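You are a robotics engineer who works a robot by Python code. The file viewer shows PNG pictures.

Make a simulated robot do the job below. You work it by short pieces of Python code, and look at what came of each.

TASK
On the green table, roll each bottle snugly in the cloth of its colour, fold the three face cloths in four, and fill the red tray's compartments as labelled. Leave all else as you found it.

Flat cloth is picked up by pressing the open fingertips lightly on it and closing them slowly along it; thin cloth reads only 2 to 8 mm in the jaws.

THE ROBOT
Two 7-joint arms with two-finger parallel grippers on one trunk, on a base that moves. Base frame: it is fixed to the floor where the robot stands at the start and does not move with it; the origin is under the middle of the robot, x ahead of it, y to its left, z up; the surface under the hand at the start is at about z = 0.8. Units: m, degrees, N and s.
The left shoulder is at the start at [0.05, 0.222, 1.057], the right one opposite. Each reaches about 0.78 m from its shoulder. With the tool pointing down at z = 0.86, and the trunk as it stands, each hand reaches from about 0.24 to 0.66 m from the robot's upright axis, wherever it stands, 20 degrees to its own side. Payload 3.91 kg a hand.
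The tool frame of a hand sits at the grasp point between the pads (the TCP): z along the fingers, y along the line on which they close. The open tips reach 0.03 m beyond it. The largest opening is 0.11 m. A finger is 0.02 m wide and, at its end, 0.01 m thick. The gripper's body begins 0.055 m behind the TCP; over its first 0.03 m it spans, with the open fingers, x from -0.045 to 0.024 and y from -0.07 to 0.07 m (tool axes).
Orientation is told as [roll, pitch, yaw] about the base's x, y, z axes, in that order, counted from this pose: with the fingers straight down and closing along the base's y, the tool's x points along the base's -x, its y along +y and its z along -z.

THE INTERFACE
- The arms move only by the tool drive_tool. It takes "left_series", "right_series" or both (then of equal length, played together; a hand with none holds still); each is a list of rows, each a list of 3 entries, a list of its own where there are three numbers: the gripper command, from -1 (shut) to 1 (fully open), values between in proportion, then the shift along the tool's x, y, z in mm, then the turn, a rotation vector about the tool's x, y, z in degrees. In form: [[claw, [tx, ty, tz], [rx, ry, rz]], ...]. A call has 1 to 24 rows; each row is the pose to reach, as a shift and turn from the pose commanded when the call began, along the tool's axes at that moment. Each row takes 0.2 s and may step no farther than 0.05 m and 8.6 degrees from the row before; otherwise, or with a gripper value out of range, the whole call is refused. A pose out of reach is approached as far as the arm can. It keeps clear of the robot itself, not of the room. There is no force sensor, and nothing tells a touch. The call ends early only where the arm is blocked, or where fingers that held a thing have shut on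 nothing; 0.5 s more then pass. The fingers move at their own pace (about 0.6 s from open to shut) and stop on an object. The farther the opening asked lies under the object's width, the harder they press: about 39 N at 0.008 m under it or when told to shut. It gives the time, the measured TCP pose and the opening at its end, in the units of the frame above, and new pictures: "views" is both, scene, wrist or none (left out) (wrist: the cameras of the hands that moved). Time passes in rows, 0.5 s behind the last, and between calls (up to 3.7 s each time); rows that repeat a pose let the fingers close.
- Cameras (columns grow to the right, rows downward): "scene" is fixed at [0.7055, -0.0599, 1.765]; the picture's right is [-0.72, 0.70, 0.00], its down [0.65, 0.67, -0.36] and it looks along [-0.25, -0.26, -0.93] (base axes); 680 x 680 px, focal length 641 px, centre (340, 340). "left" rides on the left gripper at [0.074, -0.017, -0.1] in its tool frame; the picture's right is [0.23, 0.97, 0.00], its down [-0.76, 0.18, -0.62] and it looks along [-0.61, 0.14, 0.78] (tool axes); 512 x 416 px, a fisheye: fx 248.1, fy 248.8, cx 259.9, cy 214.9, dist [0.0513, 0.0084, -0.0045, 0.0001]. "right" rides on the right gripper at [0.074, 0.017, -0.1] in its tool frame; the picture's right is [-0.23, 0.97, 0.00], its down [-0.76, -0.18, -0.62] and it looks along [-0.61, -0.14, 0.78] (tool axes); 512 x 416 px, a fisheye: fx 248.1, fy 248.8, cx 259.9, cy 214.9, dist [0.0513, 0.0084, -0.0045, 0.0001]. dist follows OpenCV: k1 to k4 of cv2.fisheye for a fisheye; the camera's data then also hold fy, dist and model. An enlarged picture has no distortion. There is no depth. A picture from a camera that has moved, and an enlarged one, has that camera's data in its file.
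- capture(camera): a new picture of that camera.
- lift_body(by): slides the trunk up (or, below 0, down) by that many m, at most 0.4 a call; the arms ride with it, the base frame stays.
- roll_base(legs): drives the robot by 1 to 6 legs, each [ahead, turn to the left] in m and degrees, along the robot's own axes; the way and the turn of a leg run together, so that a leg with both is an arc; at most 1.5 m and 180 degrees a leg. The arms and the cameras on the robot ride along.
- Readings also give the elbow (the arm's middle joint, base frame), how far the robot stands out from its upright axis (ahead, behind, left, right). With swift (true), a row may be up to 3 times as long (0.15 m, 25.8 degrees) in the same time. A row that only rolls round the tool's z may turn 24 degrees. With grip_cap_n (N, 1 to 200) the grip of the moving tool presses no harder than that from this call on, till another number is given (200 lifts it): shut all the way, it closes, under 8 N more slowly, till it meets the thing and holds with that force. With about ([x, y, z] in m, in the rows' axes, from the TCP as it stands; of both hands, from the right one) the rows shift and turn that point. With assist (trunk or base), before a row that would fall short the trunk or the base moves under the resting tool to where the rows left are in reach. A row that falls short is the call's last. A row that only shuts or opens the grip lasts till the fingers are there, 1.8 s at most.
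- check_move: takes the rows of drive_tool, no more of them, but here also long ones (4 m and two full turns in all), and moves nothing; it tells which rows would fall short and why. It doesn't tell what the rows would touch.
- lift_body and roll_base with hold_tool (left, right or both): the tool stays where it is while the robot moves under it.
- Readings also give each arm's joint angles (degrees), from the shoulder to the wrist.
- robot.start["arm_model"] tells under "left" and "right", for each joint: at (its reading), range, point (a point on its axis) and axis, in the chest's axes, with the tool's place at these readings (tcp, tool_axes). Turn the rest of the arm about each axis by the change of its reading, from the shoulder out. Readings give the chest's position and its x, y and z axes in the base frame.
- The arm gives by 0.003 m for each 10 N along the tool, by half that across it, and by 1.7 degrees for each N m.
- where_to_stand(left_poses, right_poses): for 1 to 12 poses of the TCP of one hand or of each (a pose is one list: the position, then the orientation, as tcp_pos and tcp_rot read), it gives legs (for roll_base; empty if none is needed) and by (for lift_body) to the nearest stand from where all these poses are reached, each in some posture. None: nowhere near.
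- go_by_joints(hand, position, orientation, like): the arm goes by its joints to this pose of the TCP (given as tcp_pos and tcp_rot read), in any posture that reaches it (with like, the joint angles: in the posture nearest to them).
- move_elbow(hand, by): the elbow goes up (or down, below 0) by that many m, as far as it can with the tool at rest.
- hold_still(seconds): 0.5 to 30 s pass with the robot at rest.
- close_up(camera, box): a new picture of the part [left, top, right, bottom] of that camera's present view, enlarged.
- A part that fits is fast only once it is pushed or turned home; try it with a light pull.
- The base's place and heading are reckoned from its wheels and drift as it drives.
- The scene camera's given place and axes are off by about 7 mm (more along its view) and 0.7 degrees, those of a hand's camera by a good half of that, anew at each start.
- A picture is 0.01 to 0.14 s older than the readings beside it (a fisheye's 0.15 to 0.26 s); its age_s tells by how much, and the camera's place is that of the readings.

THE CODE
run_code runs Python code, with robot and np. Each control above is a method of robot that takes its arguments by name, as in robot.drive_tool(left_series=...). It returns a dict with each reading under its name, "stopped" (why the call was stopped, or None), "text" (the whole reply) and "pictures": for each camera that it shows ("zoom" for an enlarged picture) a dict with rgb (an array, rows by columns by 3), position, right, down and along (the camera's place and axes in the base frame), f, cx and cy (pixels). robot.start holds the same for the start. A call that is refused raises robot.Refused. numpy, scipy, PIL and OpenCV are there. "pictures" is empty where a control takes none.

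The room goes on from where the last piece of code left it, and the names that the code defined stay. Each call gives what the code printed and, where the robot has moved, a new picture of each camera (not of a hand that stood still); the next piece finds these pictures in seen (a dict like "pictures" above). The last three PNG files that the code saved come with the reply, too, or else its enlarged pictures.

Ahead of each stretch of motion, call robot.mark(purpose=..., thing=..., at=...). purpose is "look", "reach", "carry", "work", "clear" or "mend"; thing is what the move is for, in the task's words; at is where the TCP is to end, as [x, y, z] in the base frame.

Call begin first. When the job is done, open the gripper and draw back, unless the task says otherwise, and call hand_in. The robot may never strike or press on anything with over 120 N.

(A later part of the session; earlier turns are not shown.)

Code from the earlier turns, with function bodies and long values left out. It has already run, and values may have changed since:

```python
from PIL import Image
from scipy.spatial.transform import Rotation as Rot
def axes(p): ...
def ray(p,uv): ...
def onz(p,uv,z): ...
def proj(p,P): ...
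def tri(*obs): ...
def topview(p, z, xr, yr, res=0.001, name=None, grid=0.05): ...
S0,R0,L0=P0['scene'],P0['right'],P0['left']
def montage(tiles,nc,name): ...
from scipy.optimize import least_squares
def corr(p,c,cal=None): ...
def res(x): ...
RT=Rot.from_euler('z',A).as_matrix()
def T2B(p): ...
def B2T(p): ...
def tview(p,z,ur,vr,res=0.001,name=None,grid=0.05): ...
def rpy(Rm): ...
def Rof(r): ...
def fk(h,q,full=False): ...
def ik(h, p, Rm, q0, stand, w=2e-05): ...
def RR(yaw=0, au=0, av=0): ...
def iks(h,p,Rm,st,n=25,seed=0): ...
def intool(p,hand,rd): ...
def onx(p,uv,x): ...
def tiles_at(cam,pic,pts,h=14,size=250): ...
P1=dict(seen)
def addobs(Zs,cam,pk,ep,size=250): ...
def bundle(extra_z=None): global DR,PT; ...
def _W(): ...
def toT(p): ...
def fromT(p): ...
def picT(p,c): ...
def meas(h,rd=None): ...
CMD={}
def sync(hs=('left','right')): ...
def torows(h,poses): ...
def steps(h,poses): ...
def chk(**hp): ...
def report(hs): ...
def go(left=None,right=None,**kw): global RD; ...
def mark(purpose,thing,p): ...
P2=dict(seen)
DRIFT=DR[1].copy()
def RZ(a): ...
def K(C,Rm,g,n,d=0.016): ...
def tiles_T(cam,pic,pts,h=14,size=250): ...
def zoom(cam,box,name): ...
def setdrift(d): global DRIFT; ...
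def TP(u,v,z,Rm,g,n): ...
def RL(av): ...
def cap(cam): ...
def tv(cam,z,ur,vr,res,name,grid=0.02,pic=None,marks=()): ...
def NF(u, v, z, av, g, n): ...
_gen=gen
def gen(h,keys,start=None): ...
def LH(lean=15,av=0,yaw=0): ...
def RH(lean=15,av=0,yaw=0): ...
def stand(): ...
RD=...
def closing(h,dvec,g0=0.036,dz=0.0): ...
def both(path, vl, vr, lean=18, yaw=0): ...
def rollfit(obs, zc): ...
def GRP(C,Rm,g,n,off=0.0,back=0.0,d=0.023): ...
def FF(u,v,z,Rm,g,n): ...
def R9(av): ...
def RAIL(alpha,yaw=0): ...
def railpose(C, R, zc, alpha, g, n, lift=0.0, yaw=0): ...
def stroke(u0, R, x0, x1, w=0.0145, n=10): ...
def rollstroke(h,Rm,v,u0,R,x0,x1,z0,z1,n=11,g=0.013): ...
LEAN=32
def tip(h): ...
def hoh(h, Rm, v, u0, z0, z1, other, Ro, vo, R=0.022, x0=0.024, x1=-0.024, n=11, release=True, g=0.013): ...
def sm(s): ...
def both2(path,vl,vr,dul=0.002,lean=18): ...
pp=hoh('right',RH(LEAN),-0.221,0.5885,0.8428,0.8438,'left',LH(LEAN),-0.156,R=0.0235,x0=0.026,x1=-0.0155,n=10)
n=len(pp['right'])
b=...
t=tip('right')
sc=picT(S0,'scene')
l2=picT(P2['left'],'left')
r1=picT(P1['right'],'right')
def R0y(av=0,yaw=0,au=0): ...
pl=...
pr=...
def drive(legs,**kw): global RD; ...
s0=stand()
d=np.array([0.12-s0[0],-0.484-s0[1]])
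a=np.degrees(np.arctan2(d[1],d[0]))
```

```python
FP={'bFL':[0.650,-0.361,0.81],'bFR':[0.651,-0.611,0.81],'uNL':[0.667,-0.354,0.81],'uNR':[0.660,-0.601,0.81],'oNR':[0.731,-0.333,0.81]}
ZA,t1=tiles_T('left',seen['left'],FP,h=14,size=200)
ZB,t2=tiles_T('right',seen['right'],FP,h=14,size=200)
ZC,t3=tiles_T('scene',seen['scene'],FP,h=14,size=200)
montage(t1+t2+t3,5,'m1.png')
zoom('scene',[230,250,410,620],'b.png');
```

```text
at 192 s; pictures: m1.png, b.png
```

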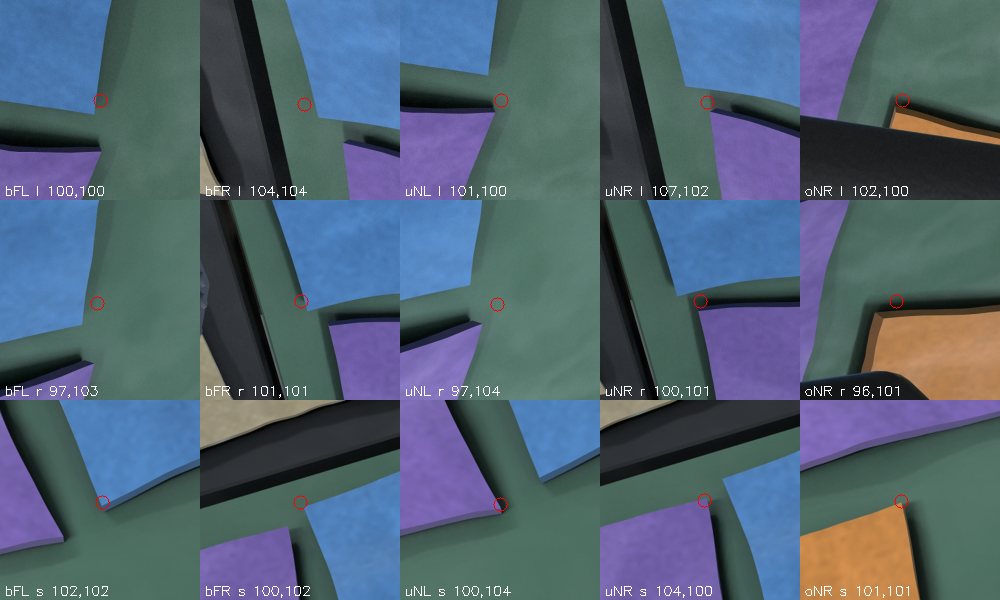

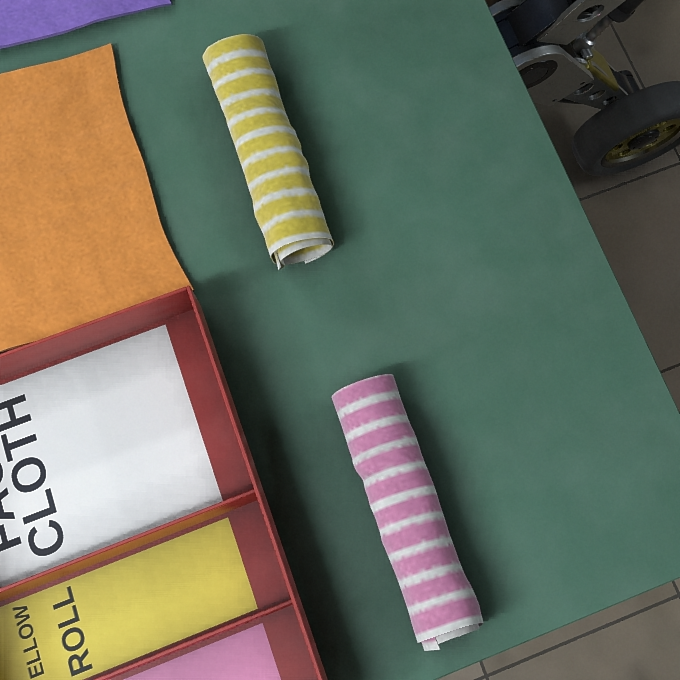

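```python
def fitdrift(obs,fixed={},size=200):
    # obs: (name,cam,pic,(u,v)); fixed: name -> table point
    names=sorted({o[0] for o in obs}); d0=DRIFT.copy(); c0=toT(RD['chest position']); rays=[]
    for n,c,p,(u,v) in obs:
        s_=p['rgb'].shape[0]/size; rays.append((n,c)+ray(picT(p,c),((u+.5)*s_,(v+.5)*s_)))
    X0=np.array([fixed[n] if n in fixed else tri(*[(picT(p,c),(np.array(uv)+.5)*p['rgb'].shape[0]/size) for m,c,p,uv in obs if m==n])[0] for n in names])
    def res(x):
        Rd=Rot.from_euler('z',x[2]).as_matrix(); X=x[3:].reshape(-1,3); r=[]
        for n,c,o,d in rays:
            if c!='scene': o=Rd@(o-c0)+c0+[x[0],x[1],0]; d=Rd@d
            e=X[names.index(n)]-o; r+=list((e-d*(e@d))/0.0007)
        for n in fixed:
            if n in names: r+=list((X[names.index(n)]-fixed[n])/0.001)
        return np.r_[r,x[:2]/0.01,x[2]/0.012]
    s=least_squares(res,np.r_[0,0,0,X0.ravel()]); x=s.x; print('cost',round(s.cost,1),'shift',x[:2],'deg',np.degrees(x[2]))
    M,t=_W(); Rd=Rot.from_euler('z',x[2]).as_matrix(); t2=Rd@(t-c0)+c0+[x[0],x[1],0]; tb=RT@t2
    setdrift([tb[0],tb[1],d0[2]+x[2]])
    return dict(zip(names,x[3:].reshape(-1,3)))
obs=[]
for Zs,c,pk in((ZA,'left',dict(bFL=(94,114),bFR=(118,117),uNL=(94,113),uNR=(111,112),oNR=(96,111))),(ZB,'right',dict(bFL=(82,125),bFR=(108,111),uNL=(81,125),uNR=(99,111),oNR=(82,118))),(ZC,'scene',dict(bFL=(103,105),bFR=(105,105),uNL=(102,107),uNR=(109,98),oNR=(104,102)))):
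    obs+=[(n,c,Zs[n],uv) for n,uv in pk.items()]
F=fitdrift(obs); print(F,stand(),CMD['left'][0])
tv('left',0.809,(0.50,0.72),(-0.64,-0.32),0.0004,'a.png',grid=0.01)
tv('right',0.809,(0.50,0.72),(-0.64,-0.32),0.0004,'b.png',grid=0.01)
```

```text
cost 2.0 shift [-0.0091 -0.0056] deg 0.4569789919429209
{'bFL': array([ 0.6497, -0.3624,  0.8051]), 'bFR': array([ 0.6494, -0.6114,  0.8067]), 'oNR': array([ 0.7304, -0.3341,  0.8067]), 'uNL': array([ 0.6668, -0.3556,  0.8052]), 'uNR': array([ 0.6579, -0.6041,  0.8066])} (np.float64(0.11095044220204647), np.float64(-0.4867710423773308), np.float64(0.6446656864663847), np.float64(1.0573999999999997)) [ 0.5619 -0.3823  0.9694]
at 192 s; pictures: a.png, b.png
```

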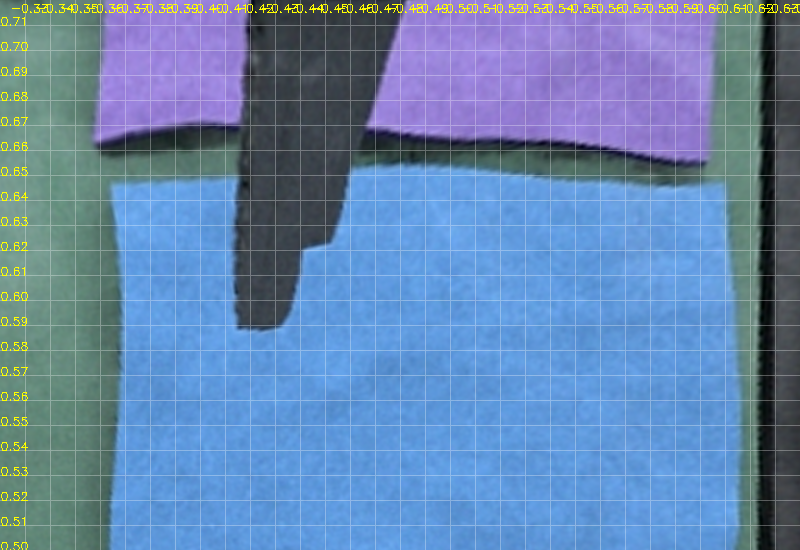

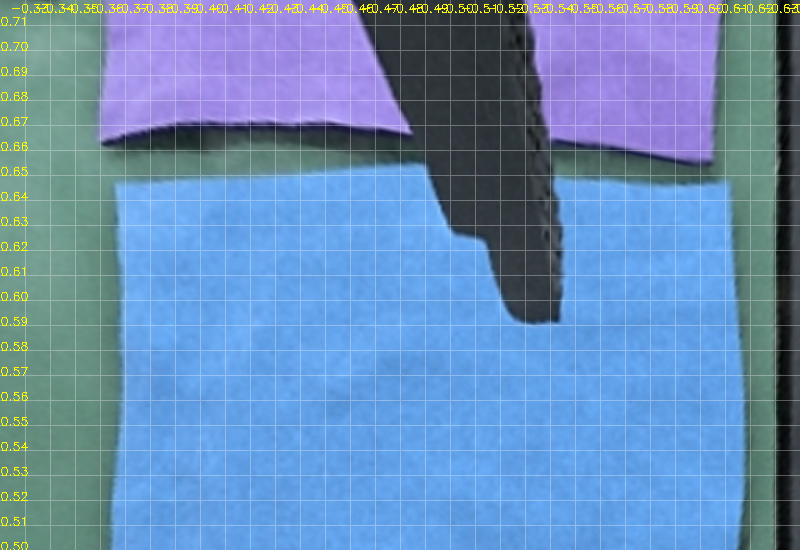

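```python
mark('reach','blue face cloth',[0.643,-0.386,0.833])
pl=gen('left',[TP(0.622,-0.386,0.85,R0y(20),0.036,6),TP(0.632,-0.386,0.8052,R0y(22),0.034,7)])
pr=_gen('right',[TP(0.622,-0.587,0.85,R0y(20),0.036,6),TP(0.632,-0.587,0.8052,R0y(22),0.034,7)])
chk(left=pl,right=pr)
go(left=pl,right=pr)
zoom('left',[180,90,380,290],'a.png');zoom('right',[160,90,360,290],'b.png');
```

```text
left max step (np.float64(0.0249), np.float64(2.25), 13)
right max step (np.float64(0.0246), np.float64(2.27), 13)
every row is in reach
left at [ 0.6429 -0.3858  0.8346] err mm [-0.4  0.2  1.6] deg [-0.2  0.1  0.2] grip 0.0338 q [90.1, 3.2, -106.8, 34.2, -65.0, 100.0, -150.6] elbow [ 0.46 -0.26  1.05]
right at [ 0.6429 -0.5867  0.8347] err mm [-0.3  0.3  1.7] deg [ 0.1 -0.3 -0.1] grip 0.0338 q [90.3, 6.9, -105.5, 39.2, -66.2, 99.0, -148.1] elbow [ 0.46 -0.72  1.05]
t 194.9 chest [ 0.111 -0.487  1.057] stopped None
at 195 s; pictures: scene, right, left, a.png, b.png
```

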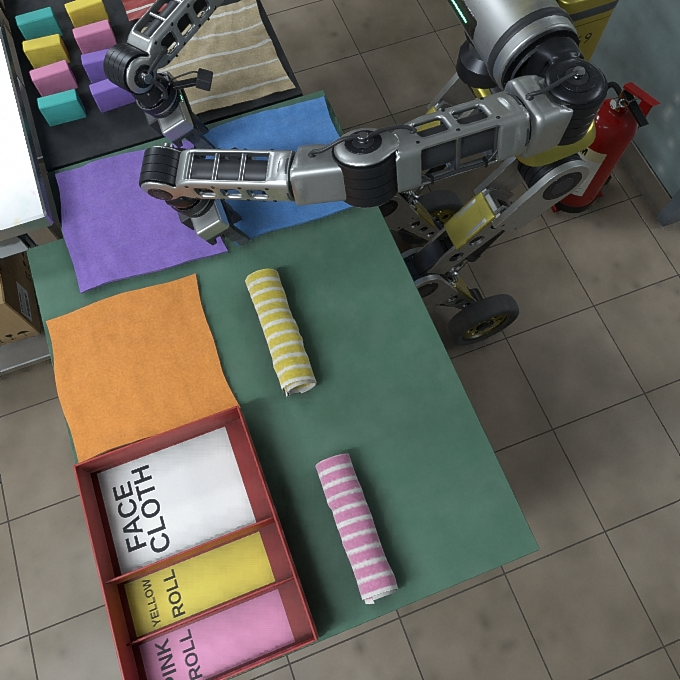

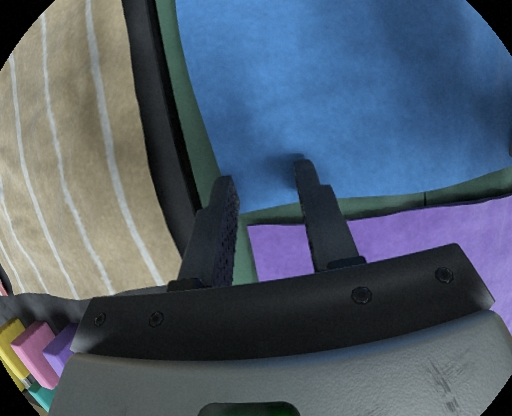

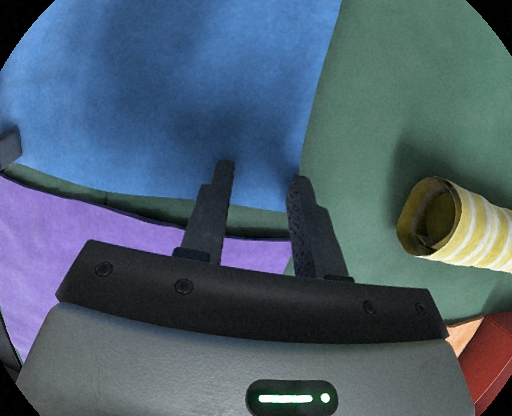

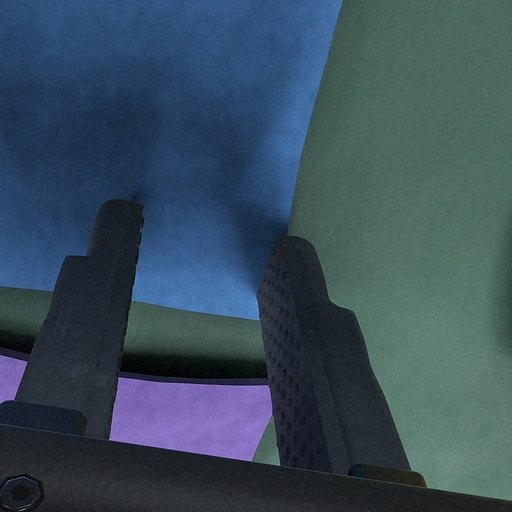

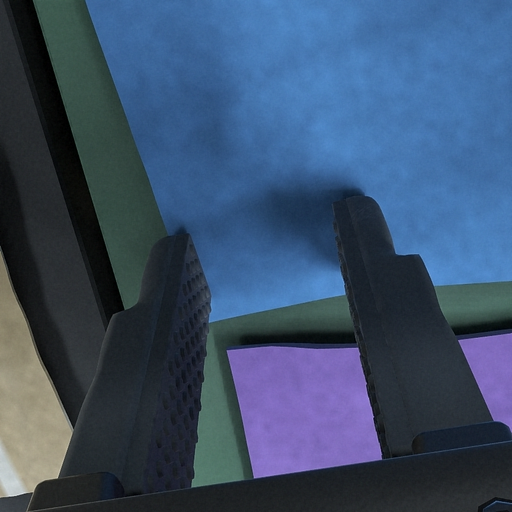

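```python
mark('work','blue face cloth',[0.643,-0.398,0.833])
go(left=closing('left',[0,-0.012,0],g0=0.034),right=closing('right',[0,0.012,0],g0=0.034),grip_cap_n=20)
zoom('left',[160,70,400,310],'a.png');zoom('right',[140,70,380,310],'b.png');
```

```text
left at [ 0.6428 -0.3979  0.8346] err mm [-0.4  0.1  1.6] deg [-0.2  0.   0.1] grip 0.0036 q [89.7, 1.0, -106.6, 32.1, -65.0, 100.2, -150.5] elbow [ 0.46 -0.27  1.05]
right at [ 0.643  -0.5742  0.8345] err mm [-0.2  0.8  1.5] deg [-0.1 -0.2  0.1] grip 0.0034 q [89.9, 4.3, -105.3, 36.4, -66.2, 99.6, -148.2] elbow [ 0.46 -0.71  1.05]
t 196.6 chest [ 0.11  -0.487  1.057] stopped None
at 197 s; pictures: scene, right, left, a.png, b.png
```

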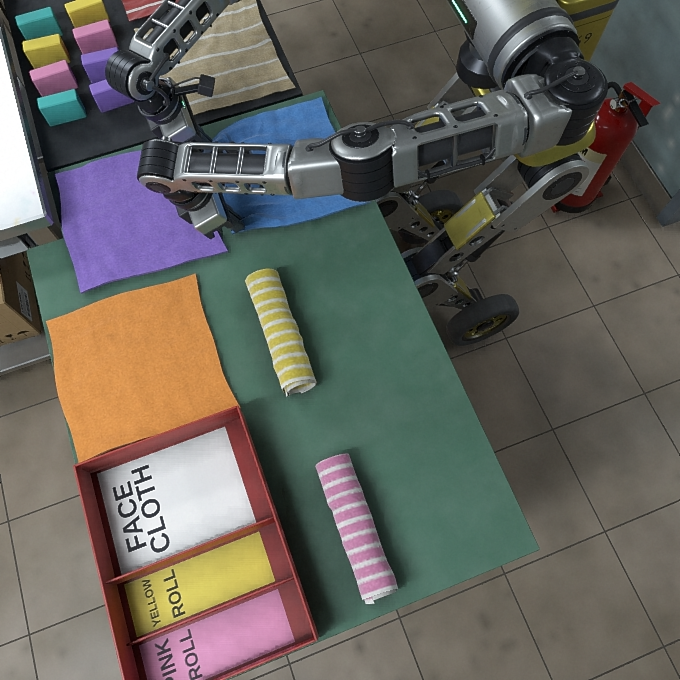

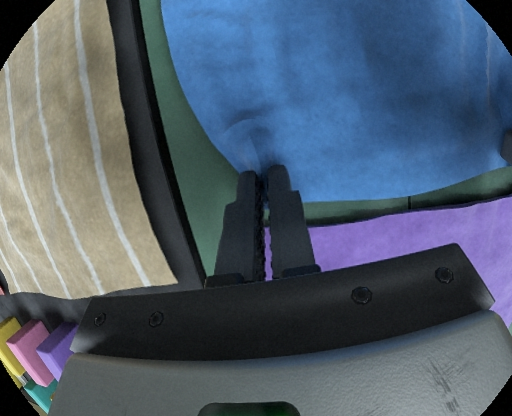

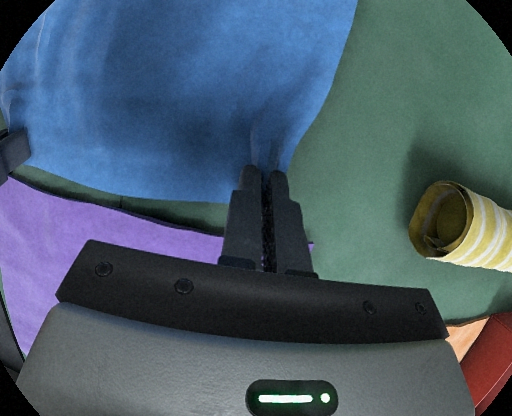

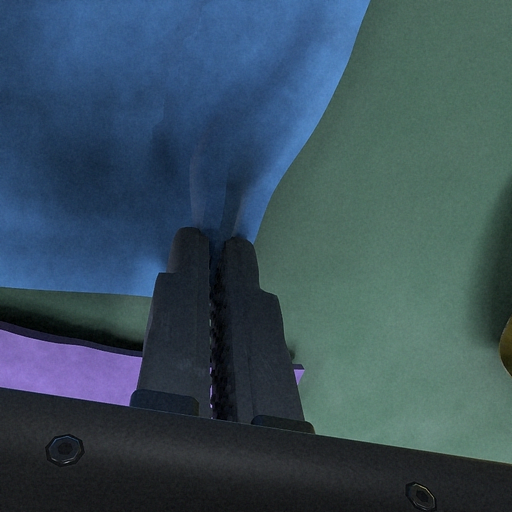

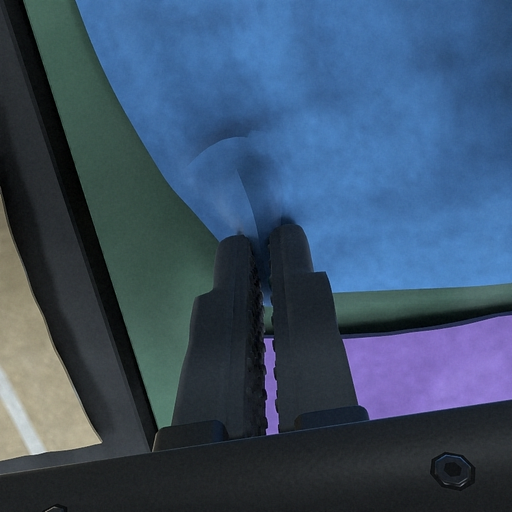

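```python
def arc(path,vl,vr,dul=0.0,yaw=0):
    return dict(left=_gen('left',[TP(u+dul,vl,z,R0y(av,yaw),g,n) for u,z,av,g,n in path]),right=_gen('right',[TP(u-dul,vr,z,R0y(av,yaw),g,n) for u,z,av,g,n in path]))
mark('work','blue face cloth',[0.41,-0.398,0.85])
pp=arc([(0.628,0.835,18,0,3),(0.605,0.877,8,0,3),(0.565,0.905,-3,0,3),(0.52,0.912,-14,0,3),(0.475,0.895,-24,0,4),(0.44,0.855,-32,0,5)],-0.398,-0.575)
chk(**pp)
go(**pp)
zoom('left',[100,30,420,350],'a.png');zoom('right',[100,30,420,350],'b.png');zoom('scene',[190,70,400,280],'c.png');
```

```text
left max step (np.float64(0.0189), np.float64(3.81), 21)
right max step (np.float64(0.0189), np.float64(3.81), 21)
left hand would fall short: row 21 (row 21: joint 4 at its end (1 is at the shoulder); short by 0.009 m and 1.0 degrees; the last pose is in reach with the trunk moved by 0.05 m; with assist the robot looks for a place from which the rows are in reach)
right hand would fall short: row 20, 21 (row 20: joint 4 at its end (1 is at the shoulder); short by 0.005 m and 1.0 degrees; the last pose is in reach with the trunk moved by 0.05 m; with assist the robot looks for a place from which the rows are in reach)
left at [ 0.4299 -0.3982  0.8901] err mm [ 5.8 -0.2  9.7] deg [ 0.   1.6 -0.2] grip 0.0039 q [118.1, 25.7, -114.2, 143.7, -112.2, 76.8, -59.8] elbow [ 0.4  -0.15  1.18]
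right at [ 0.4326 -0.574   0.8941] err mm [ 8.5  1.  13.7] deg [-0.2  1.9  0.1] grip 0.0039 q [116.8, 27.9, -112.2, 143.9, -111.0, 79.1, -61.0] elbow [ 0.41 -0.83  1.17]
t 200.9 chest [ 0.111 -0.487  1.057] stopped None
at 201 s; pictures: scene, right, left, a.png, b.png, c.png
```

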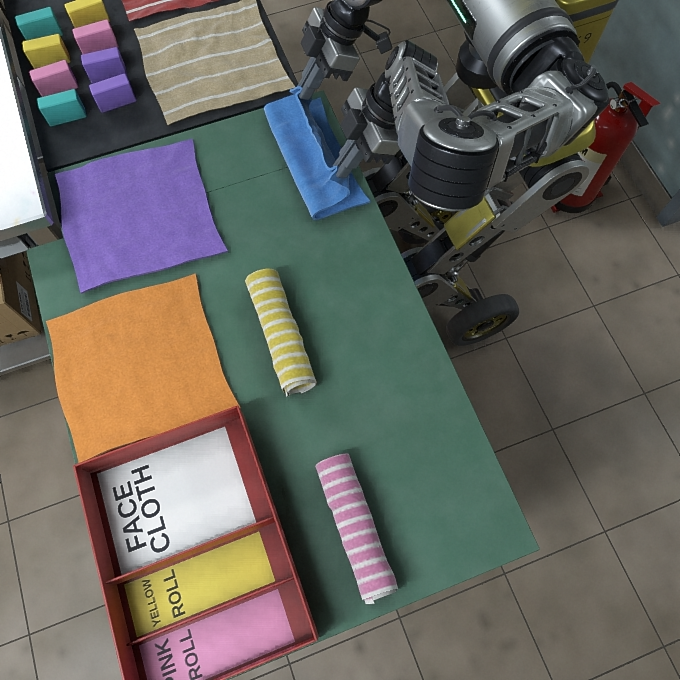

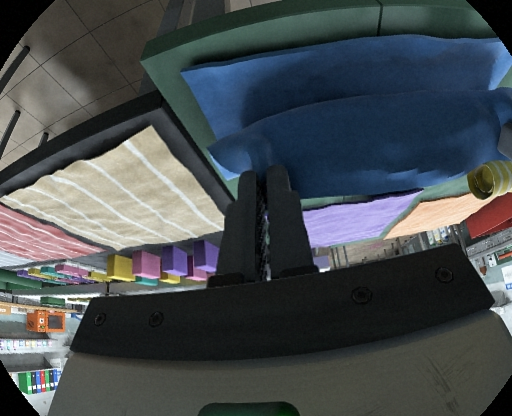

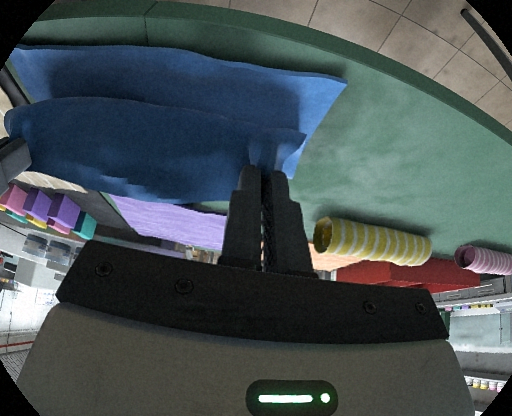

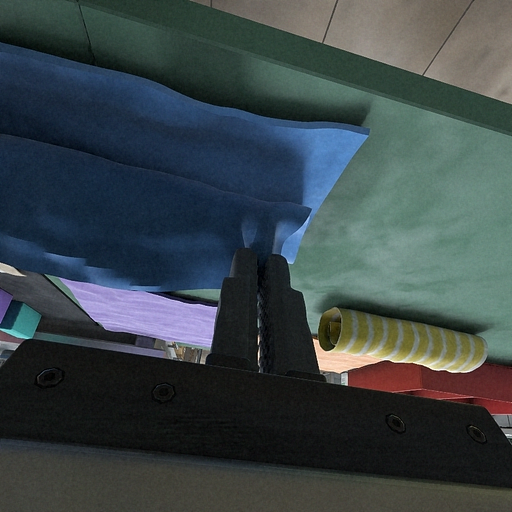

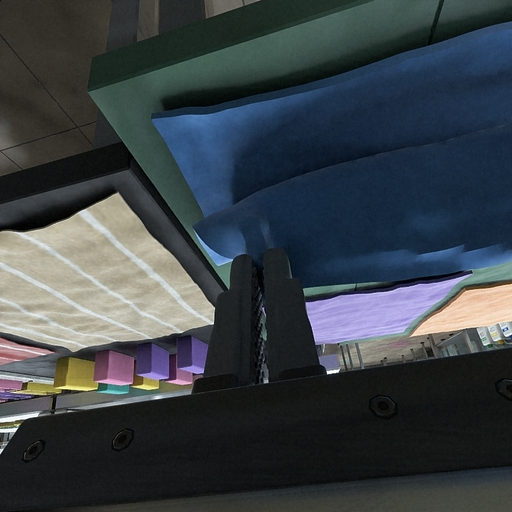

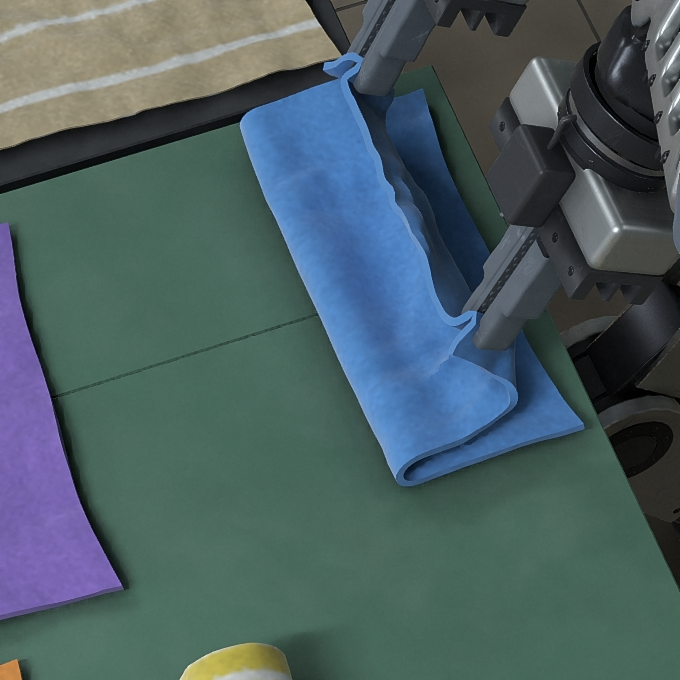

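```python
zs=zoom('scene',[280,160,380,260],'c.png'); qs=picT(zs,'scene'); zs2=zoom('scene',[250,70,350,170],'b.png'); qs2=picT(zs2,'scene')
print(meas('left')[0]+0.03*meas('left')[1][:,2],meas('right')[0]+0.03*meas('right')[1][:,2])
tv('scene',0.808,(0.36,0.60),(-0.68,-0.32),0.0004,'a.png',grid=0.01)
```

```text
[ 0.4451 -0.3982  0.8642] [ 0.4477 -0.5741  0.8681]
at 201 s; pictures: c.png, b.png, a.png
```

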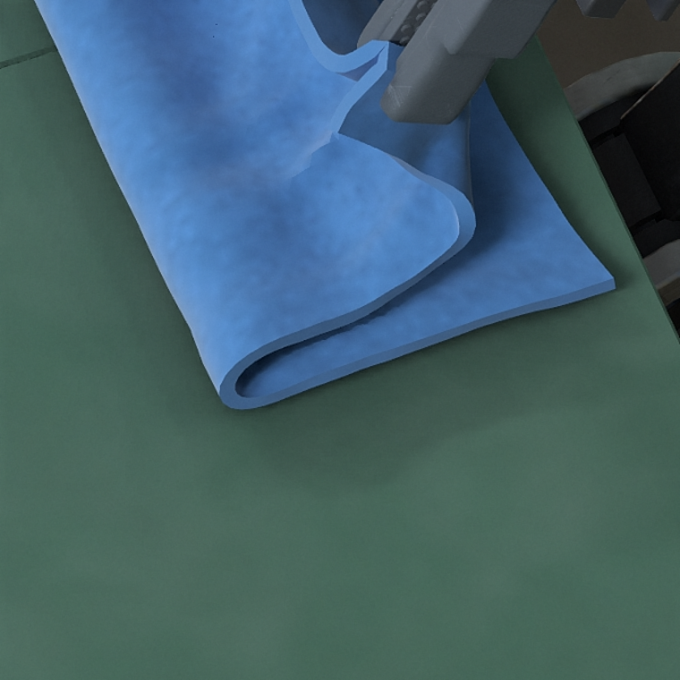

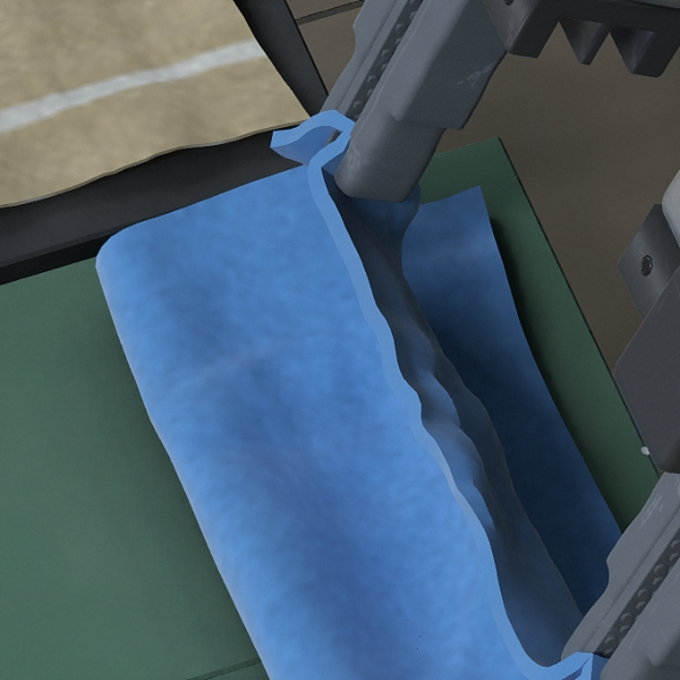

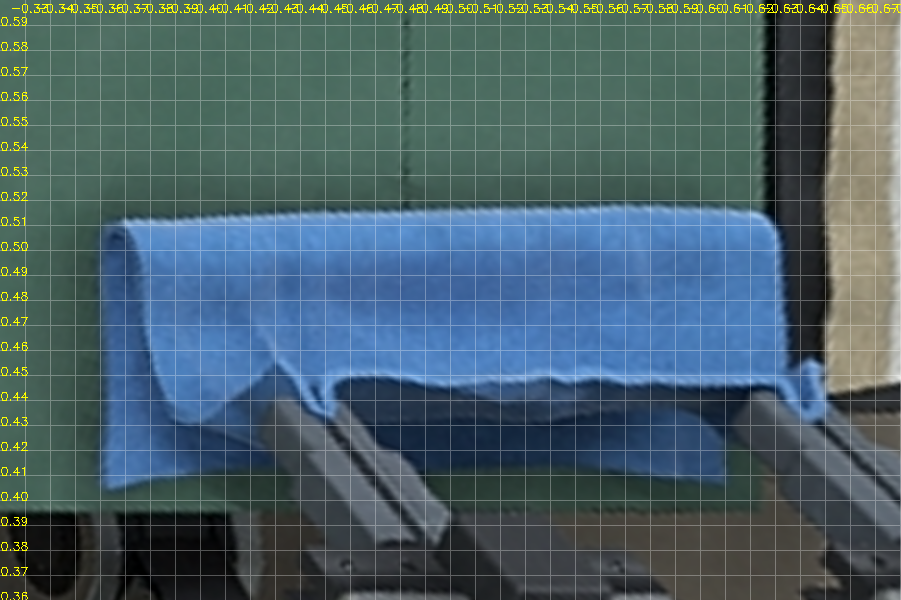

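```python
def safe(**hp):
    r=robot.check_move(**{h+'_series':torows(h,ps) for h,ps in hp.items()})
    if 'every row is in reach' not in r['text']: print(r['text']); raise RuntimeError('not in reach')
asked={h:CMD[h] for h in CMD}
sync()
mark('mend','blue face cloth',[0.585,-0.398,0.915])
pp=arc([(0.478,0.893,-21,0,3),(0.53,0.903,-8,0,3),(0.58,0.885,3,0,4)],-0.398,-0.575)
safe(**pp); go(**pp)
```

```text
left at [ 0.5809 -0.3979  0.9163] err mm [-0.7  0.1  1.3] deg [ 0.2 -0.4  0.1] grip 0.0039 q [109.2, 22.6, -108.0, 86.4, -69.4, 82.7, -121.4] elbow [ 0.43 -0.16  1.14]
right at [ 0.5819 -0.5747  0.9151] err mm [0.3 0.3 0.1] deg [ 0.   0.1 -0. ] grip 0.0039 q [108.2, 24.6, -106.9, 87.2, -70.2, 83.7, -120.7] elbow [ 0.43 -0.81  1.14]
t 203.5 chest [ 0.111 -0.487  1.057] stopped None
at 203 s; pictures: scene, right, left
```

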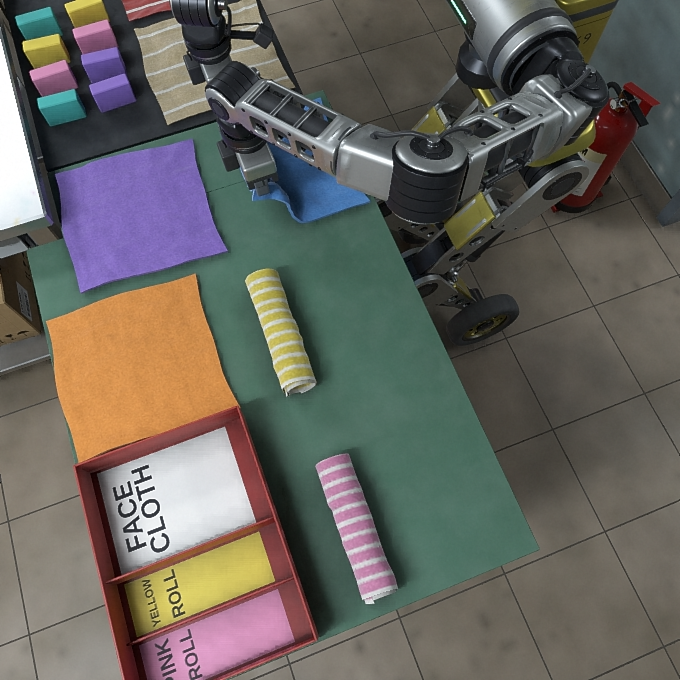

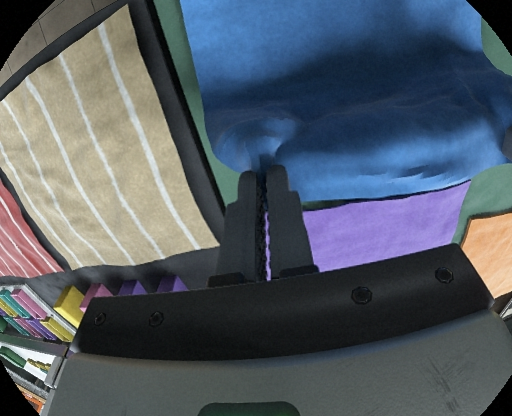

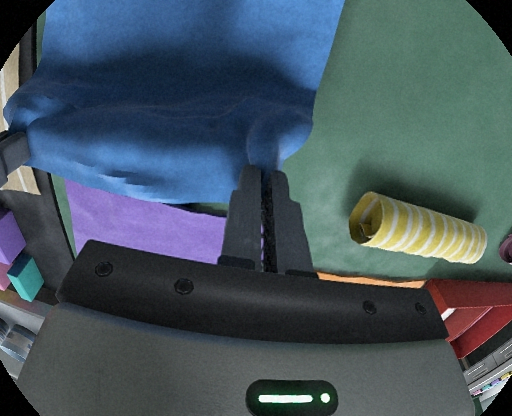

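```python
sync(['left'])
mark('work','blue face cloth',[0.44,-0.398,0.865])
pp=arc([(0.545,0.880,-6,0,3),(0.50,0.868,-16,0,4),(0.462,0.845,-24,0,5)],-0.398,-0.575)
safe(**pp); go(**pp)
zs=zoom('scene',[240,80,390,230],'c.png')
tv('scene',0.808,(0.36,0.60),(-0.68,-0.32),0.0004,'a.png',grid=0.01)
```

```text
left at [ 0.45   -0.3977  0.8732] err mm [0.3 0.3 0.8] deg [-0.4  0.2 -0.1] grip 0.0039 q [115.5, 28.4, -116.0, 136.8, -108.1, 71.4, -69.4] elbow [ 0.4  -0.13  1.17]
right at [ 0.4502 -0.5748  0.8728] err mm [0.4 0.2 0.4] deg [0.3 0.3 0.1] grip 0.0039 q [113.8, 30.2, -114.7, 137.7, -108.6, 73.6, -69.3] elbow [ 0.41 -0.84  1.16]
t 206.4 chest [ 0.111 -0.487  1.057] stopped None
at 206 s; pictures: scene, right, left, c.png, a.png
```

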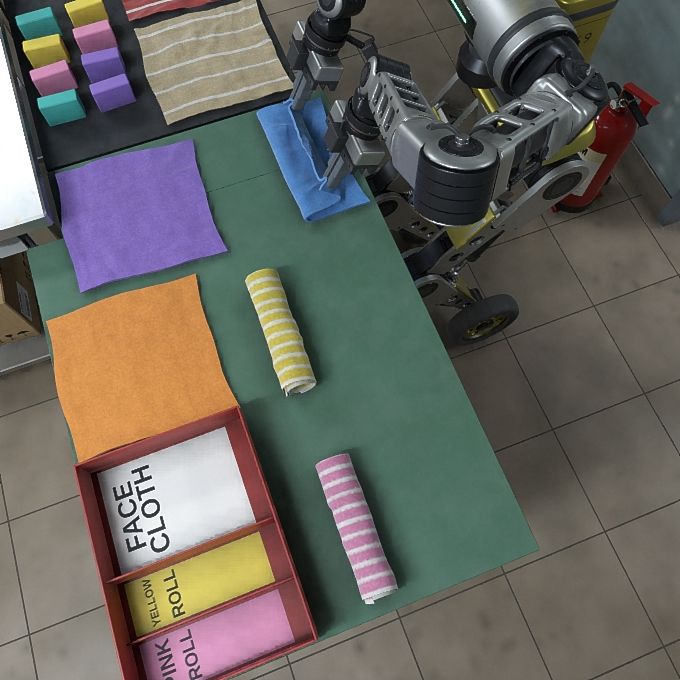

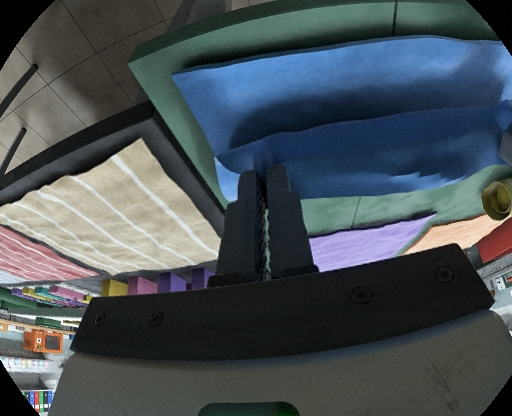

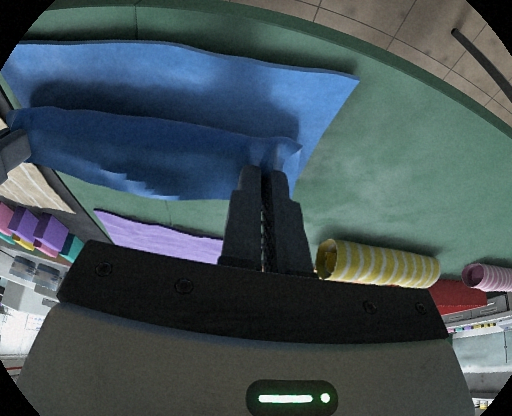

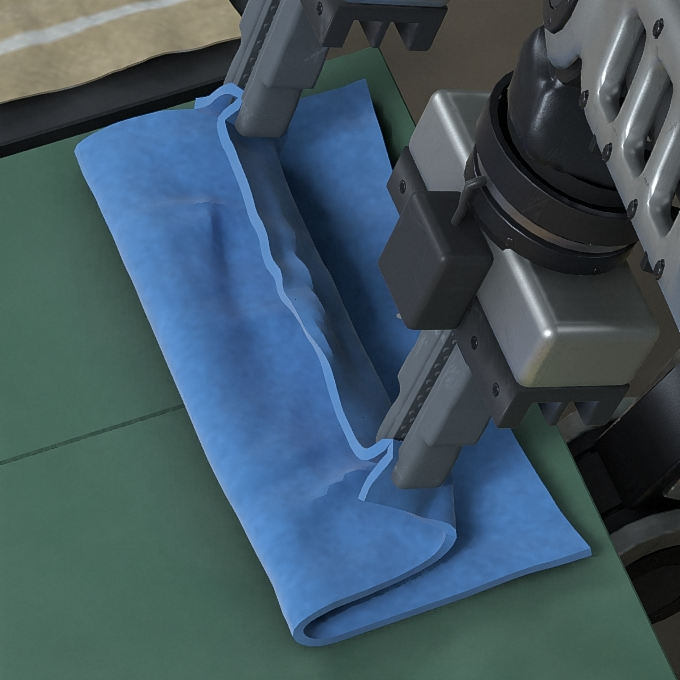

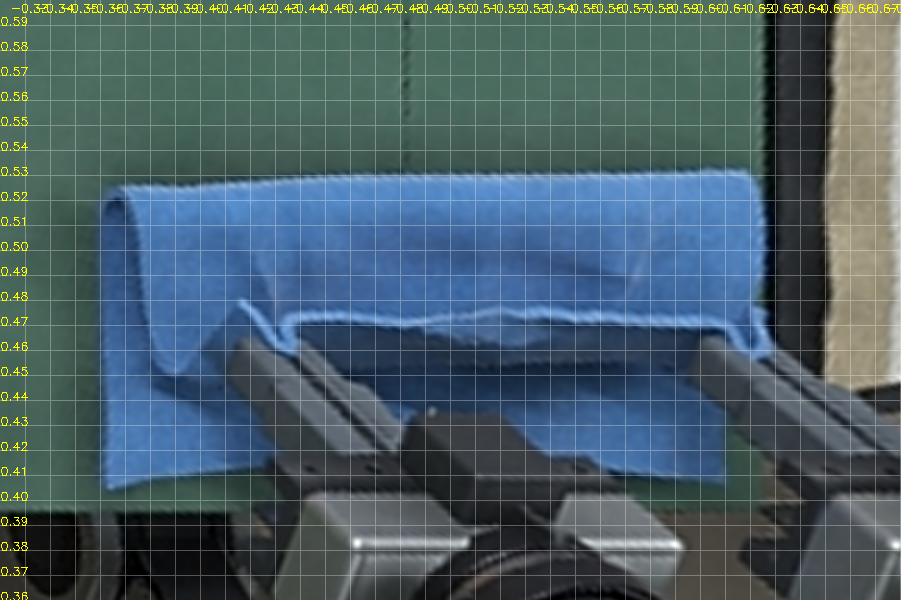

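```python
mark('clear','blue face cloth',[0.47,-0.39,0.93])
def rel(h,dv,path):
    t=tip(h); return _gen(h,[TP(u,t[1]+dv*k,z,R0y(av),g,n) for u,z,av,g,n,k in path])
path=[(0.460,0.843,-24,0.014,1,0.4),(0.459,0.843,-24,0.028,1,0.9),(0.456,0.846,-23,0.032,1,1),(0.452,0.872,-18,0.032,3,1),(0.475,0.90,-6,0.034,4,1)]
pp=dict(left=rel('left',0.013,path),right=rel('right',-0.013,path))
safe(**pp); go(**pp)
zoom('left',[60,0,420,300],'b.png');zs=zoom('scene',[240,80,390,230],'c.png')
tv('scene',0.81,(0.36,0.60),(-0.68,-0.32),0.0004,'a.png',grid=0.01)
```

```text
left at [ 0.4724 -0.3847  0.9301] err mm [0.6 0.3 0.3] deg [-0.5  0.2  0. ] grip 0.0325 q [119.2, 34.3, -108.7, 120.8, -75.6, 75.7, -99.0] elbow [ 0.38 -0.11  1.18]
right at [ 0.4723 -0.5884  0.9301] err mm [ 0.4 -0.4  0.3] deg [ 0.1 -0.1 -0. ] grip 0.0351 q [118.4, 36.1, -107.8, 122.1, -76.7, 77.1, -97.6] elbow [ 0.39 -0.87  1.17]
t 209.1 chest [ 0.111 -0.487  1.057] stopped None
at 209 s; pictures: scene, right, left, b.png, c.png, a.png
```

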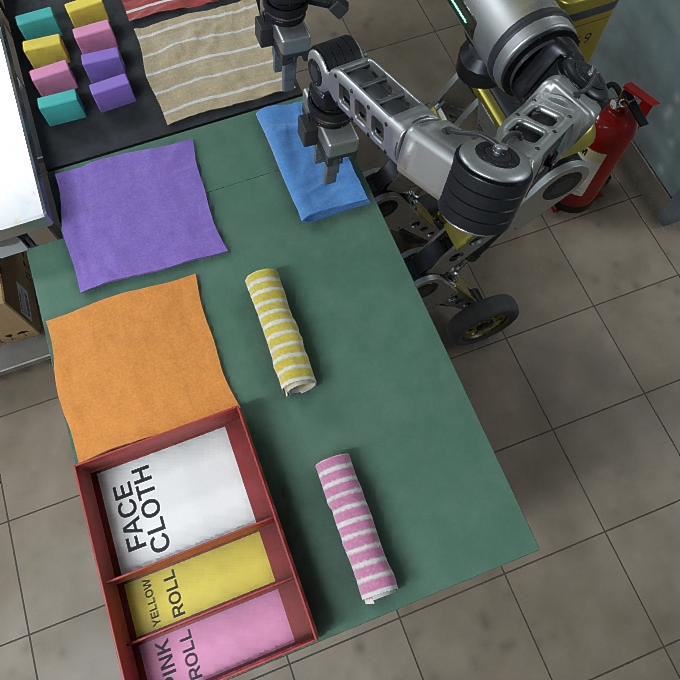

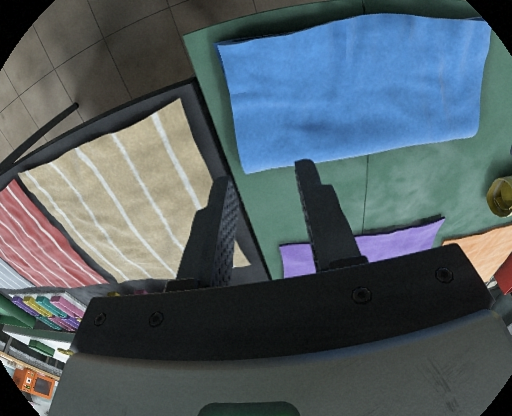

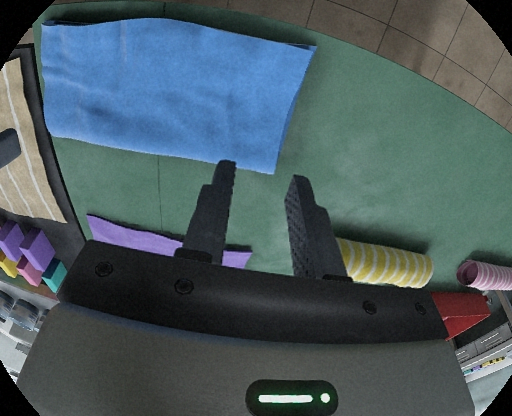

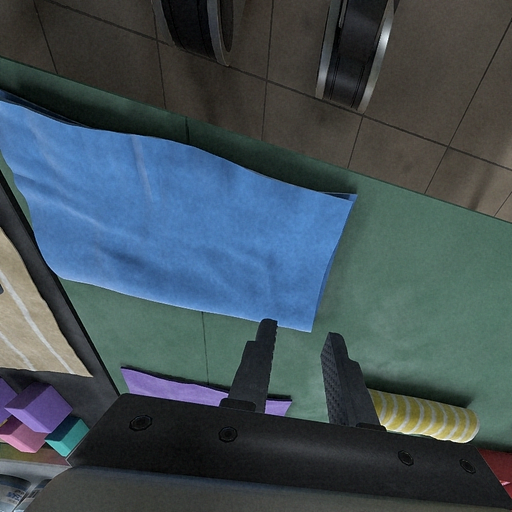

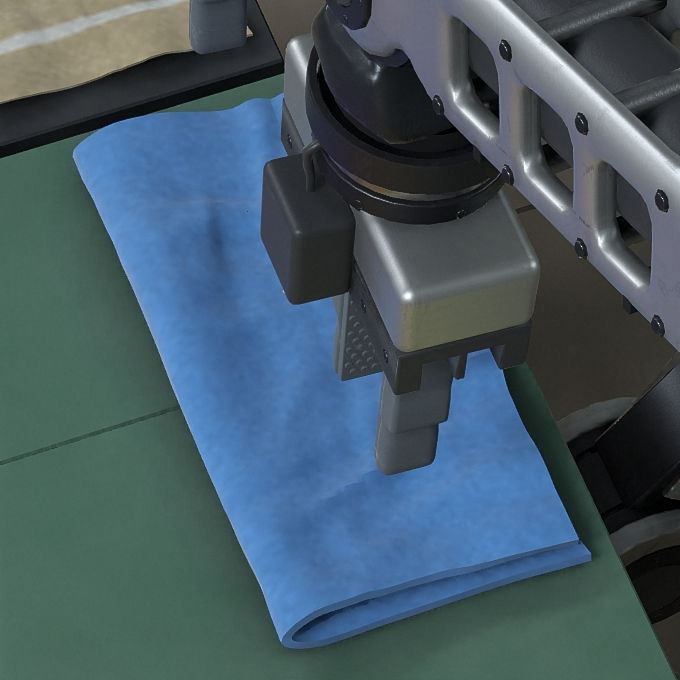

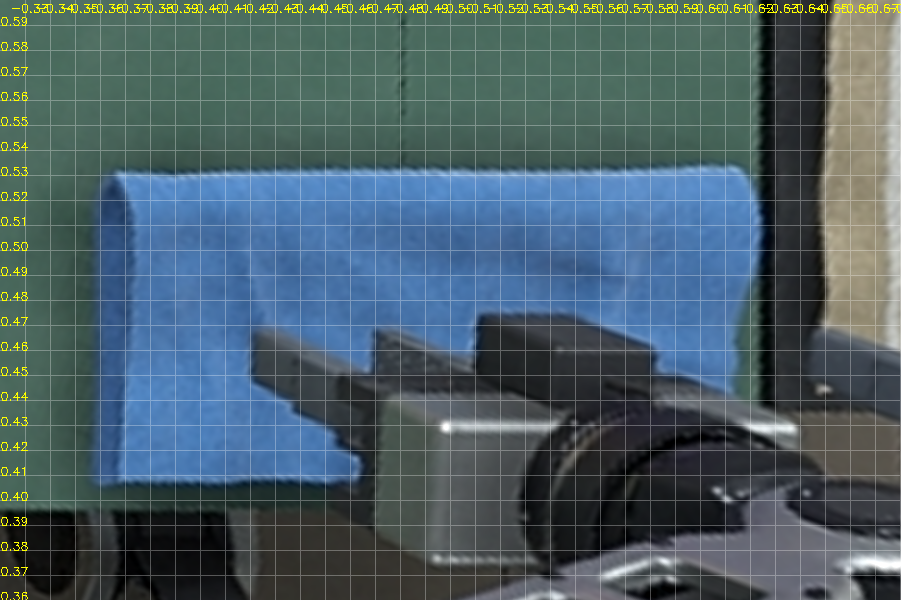

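```python
def SC(u,vi,zi,g,n,side,th=0.0045,tilt=None,av=0):
    # scoop: inner finger's pad corner at (u,vi,zi); the outer finger (on side +1/-1 in v) is lower by th
    t=np.degrees(np.arcsin(th/(max(g,0.010)+0.009))) if tilt is None else tilt
    Rm=RR(0,-side*t,av); a=Rm[:,1]*np.sign(Rm[1,1])*side
    return (np.array([u,vi,zi])+a*max(g,0.008)/2-0.03*Rm[:,2],Rm,g,n)
mark('reach','blue face cloth',SC(0.457,-0.395,0.8035,0.038,0,1)[0])
pr=gen('right',[TP(0.468,-0.50,0.89,R0y(-2),0.038,5),SC(0.458,-0.398,0.85,0.038,6,1),SC(0.457,-0.395,0.8035,0.038,6,1)])
pl=_gen('left',[TP(0.50,-0.26,0.93,R0y(0),0.034,5),TP(0.53,-0.17,0.95,R0y(0),0.034,6),TP(0.53,-0.165,0.95,R0y(0),0.034,len(pr)-11)])
safe(left=pl,right=pr); go(left=pl,right=pr)
zoom('right',[160,70,380,290],'b.png');zs=zoom('scene',[290,160,380,250],'c.png');zoom('left',[20,20,180,180],'a.png');
```

```text
left at [ 0.5297 -0.1647  0.9795] err mm [-0.3  0.3 -0.5] deg [-0.2  0.1 -0. ] grip 0.0325 q [124.1, 62.0, -112.3, 101.6, -73.0, 95.0, -143.3] elbow [ 0.29 -0.01  1.14]
right at [ 0.4577 -0.373   0.8338] err mm [0.7 0.2 2.3] deg [ 0.1 -0.2 -0.2] grip 0.0382 q [103.2, -11.3, -109.4, 84.4, -74.0, 75.4, -88.4] elbow [ 0.45 -0.63  1.12]
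t 212.9 chest [ 0.111 -0.487  1.057] stopped None
at 213 s; pictures: scene, right, left, b.png, c.png, a.png
```

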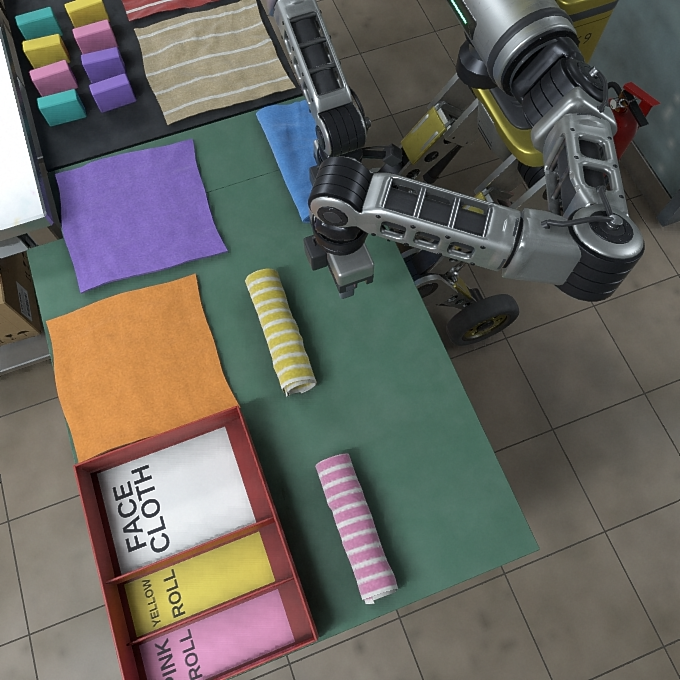

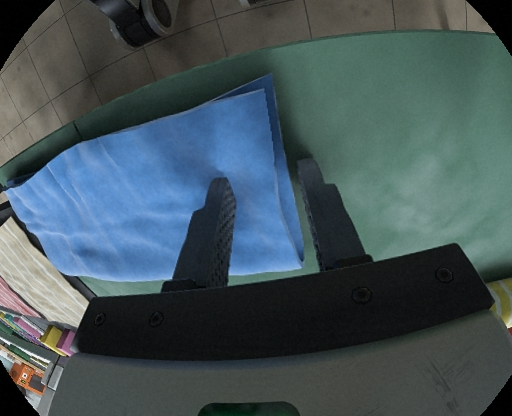

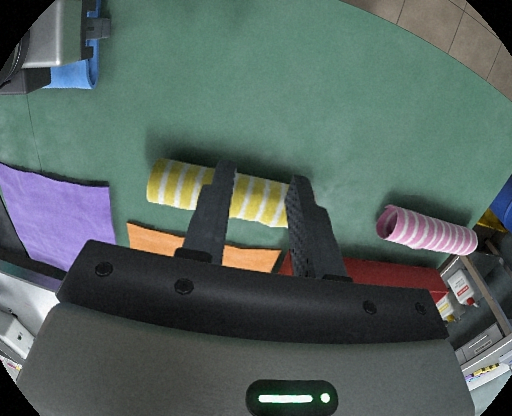

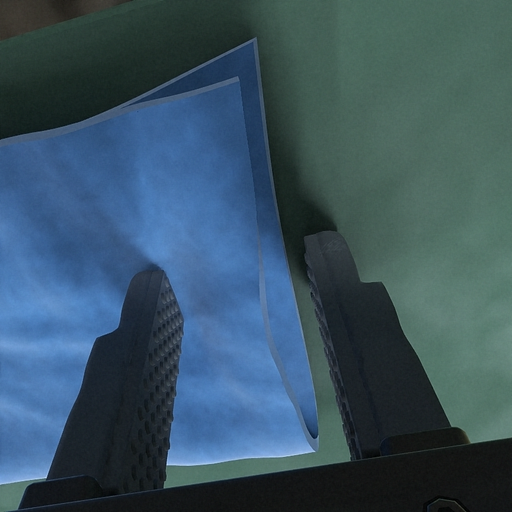

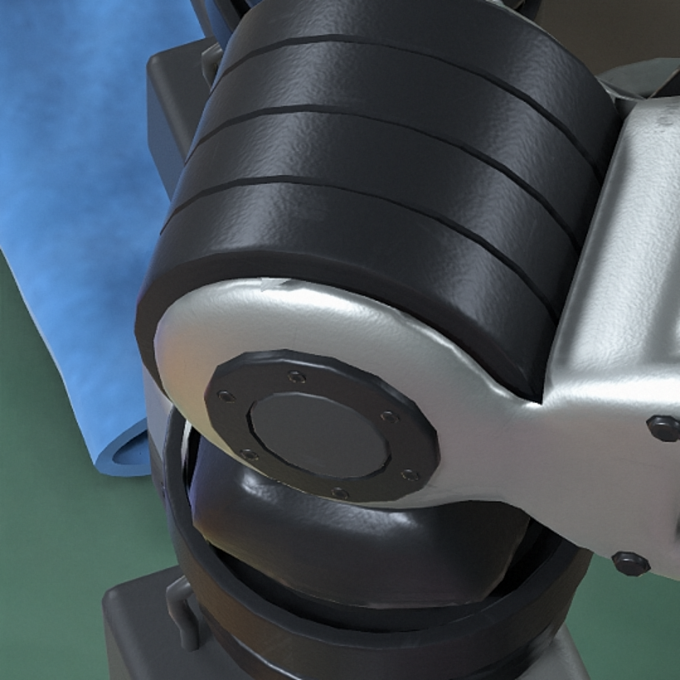

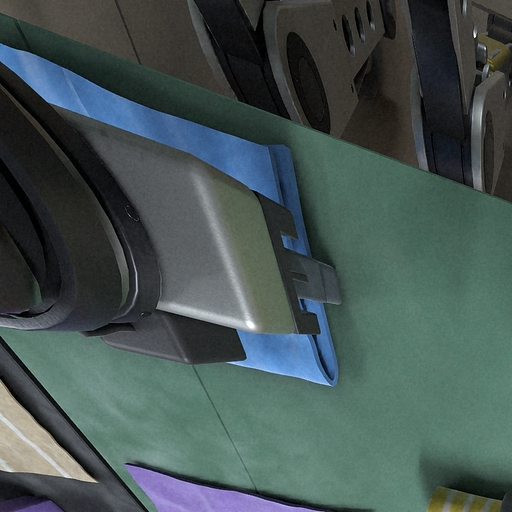

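```python
def scoopclose(u,vi,zi,g0,side,th=0.0045,av=0):
    gs=list(np.arange(g0-0.004,0.0115,-0.004))
    ps=[SC(u,vi,zi,float(g),0,side,th,av=av)[:3] for g in gs]
    return ps+[SC(u,vi,zi+0.0005,0.0,0,side,th,av=av)[:3]]*3
mark('work','blue face cloth',SC(0.457,-0.395,0.804,0.0,0,1)[0])
go(right=scoopclose(0.457,-0.395,0.804,0.038,1),grip_cap_n=25)
zoom('right',[160,70,380,290],'b.png');zoom('left',[20,20,180,180],'a.png');
```

```text
right at [ 0.4574 -0.3839  0.8341] err mm [0.4 0.2 1.4] deg [ 0.3 -0.1 -0. ] grip 0.0062 q [104.4, -15.1, -111.7, 80.6, -70.9, 81.4, -90.0] elbow [ 0.44 -0.61  1.12]
t 215.2 chest [ 0.111 -0.487  1.057] stopped None
at 215 s; pictures: scene, right, b.png, a.png
```

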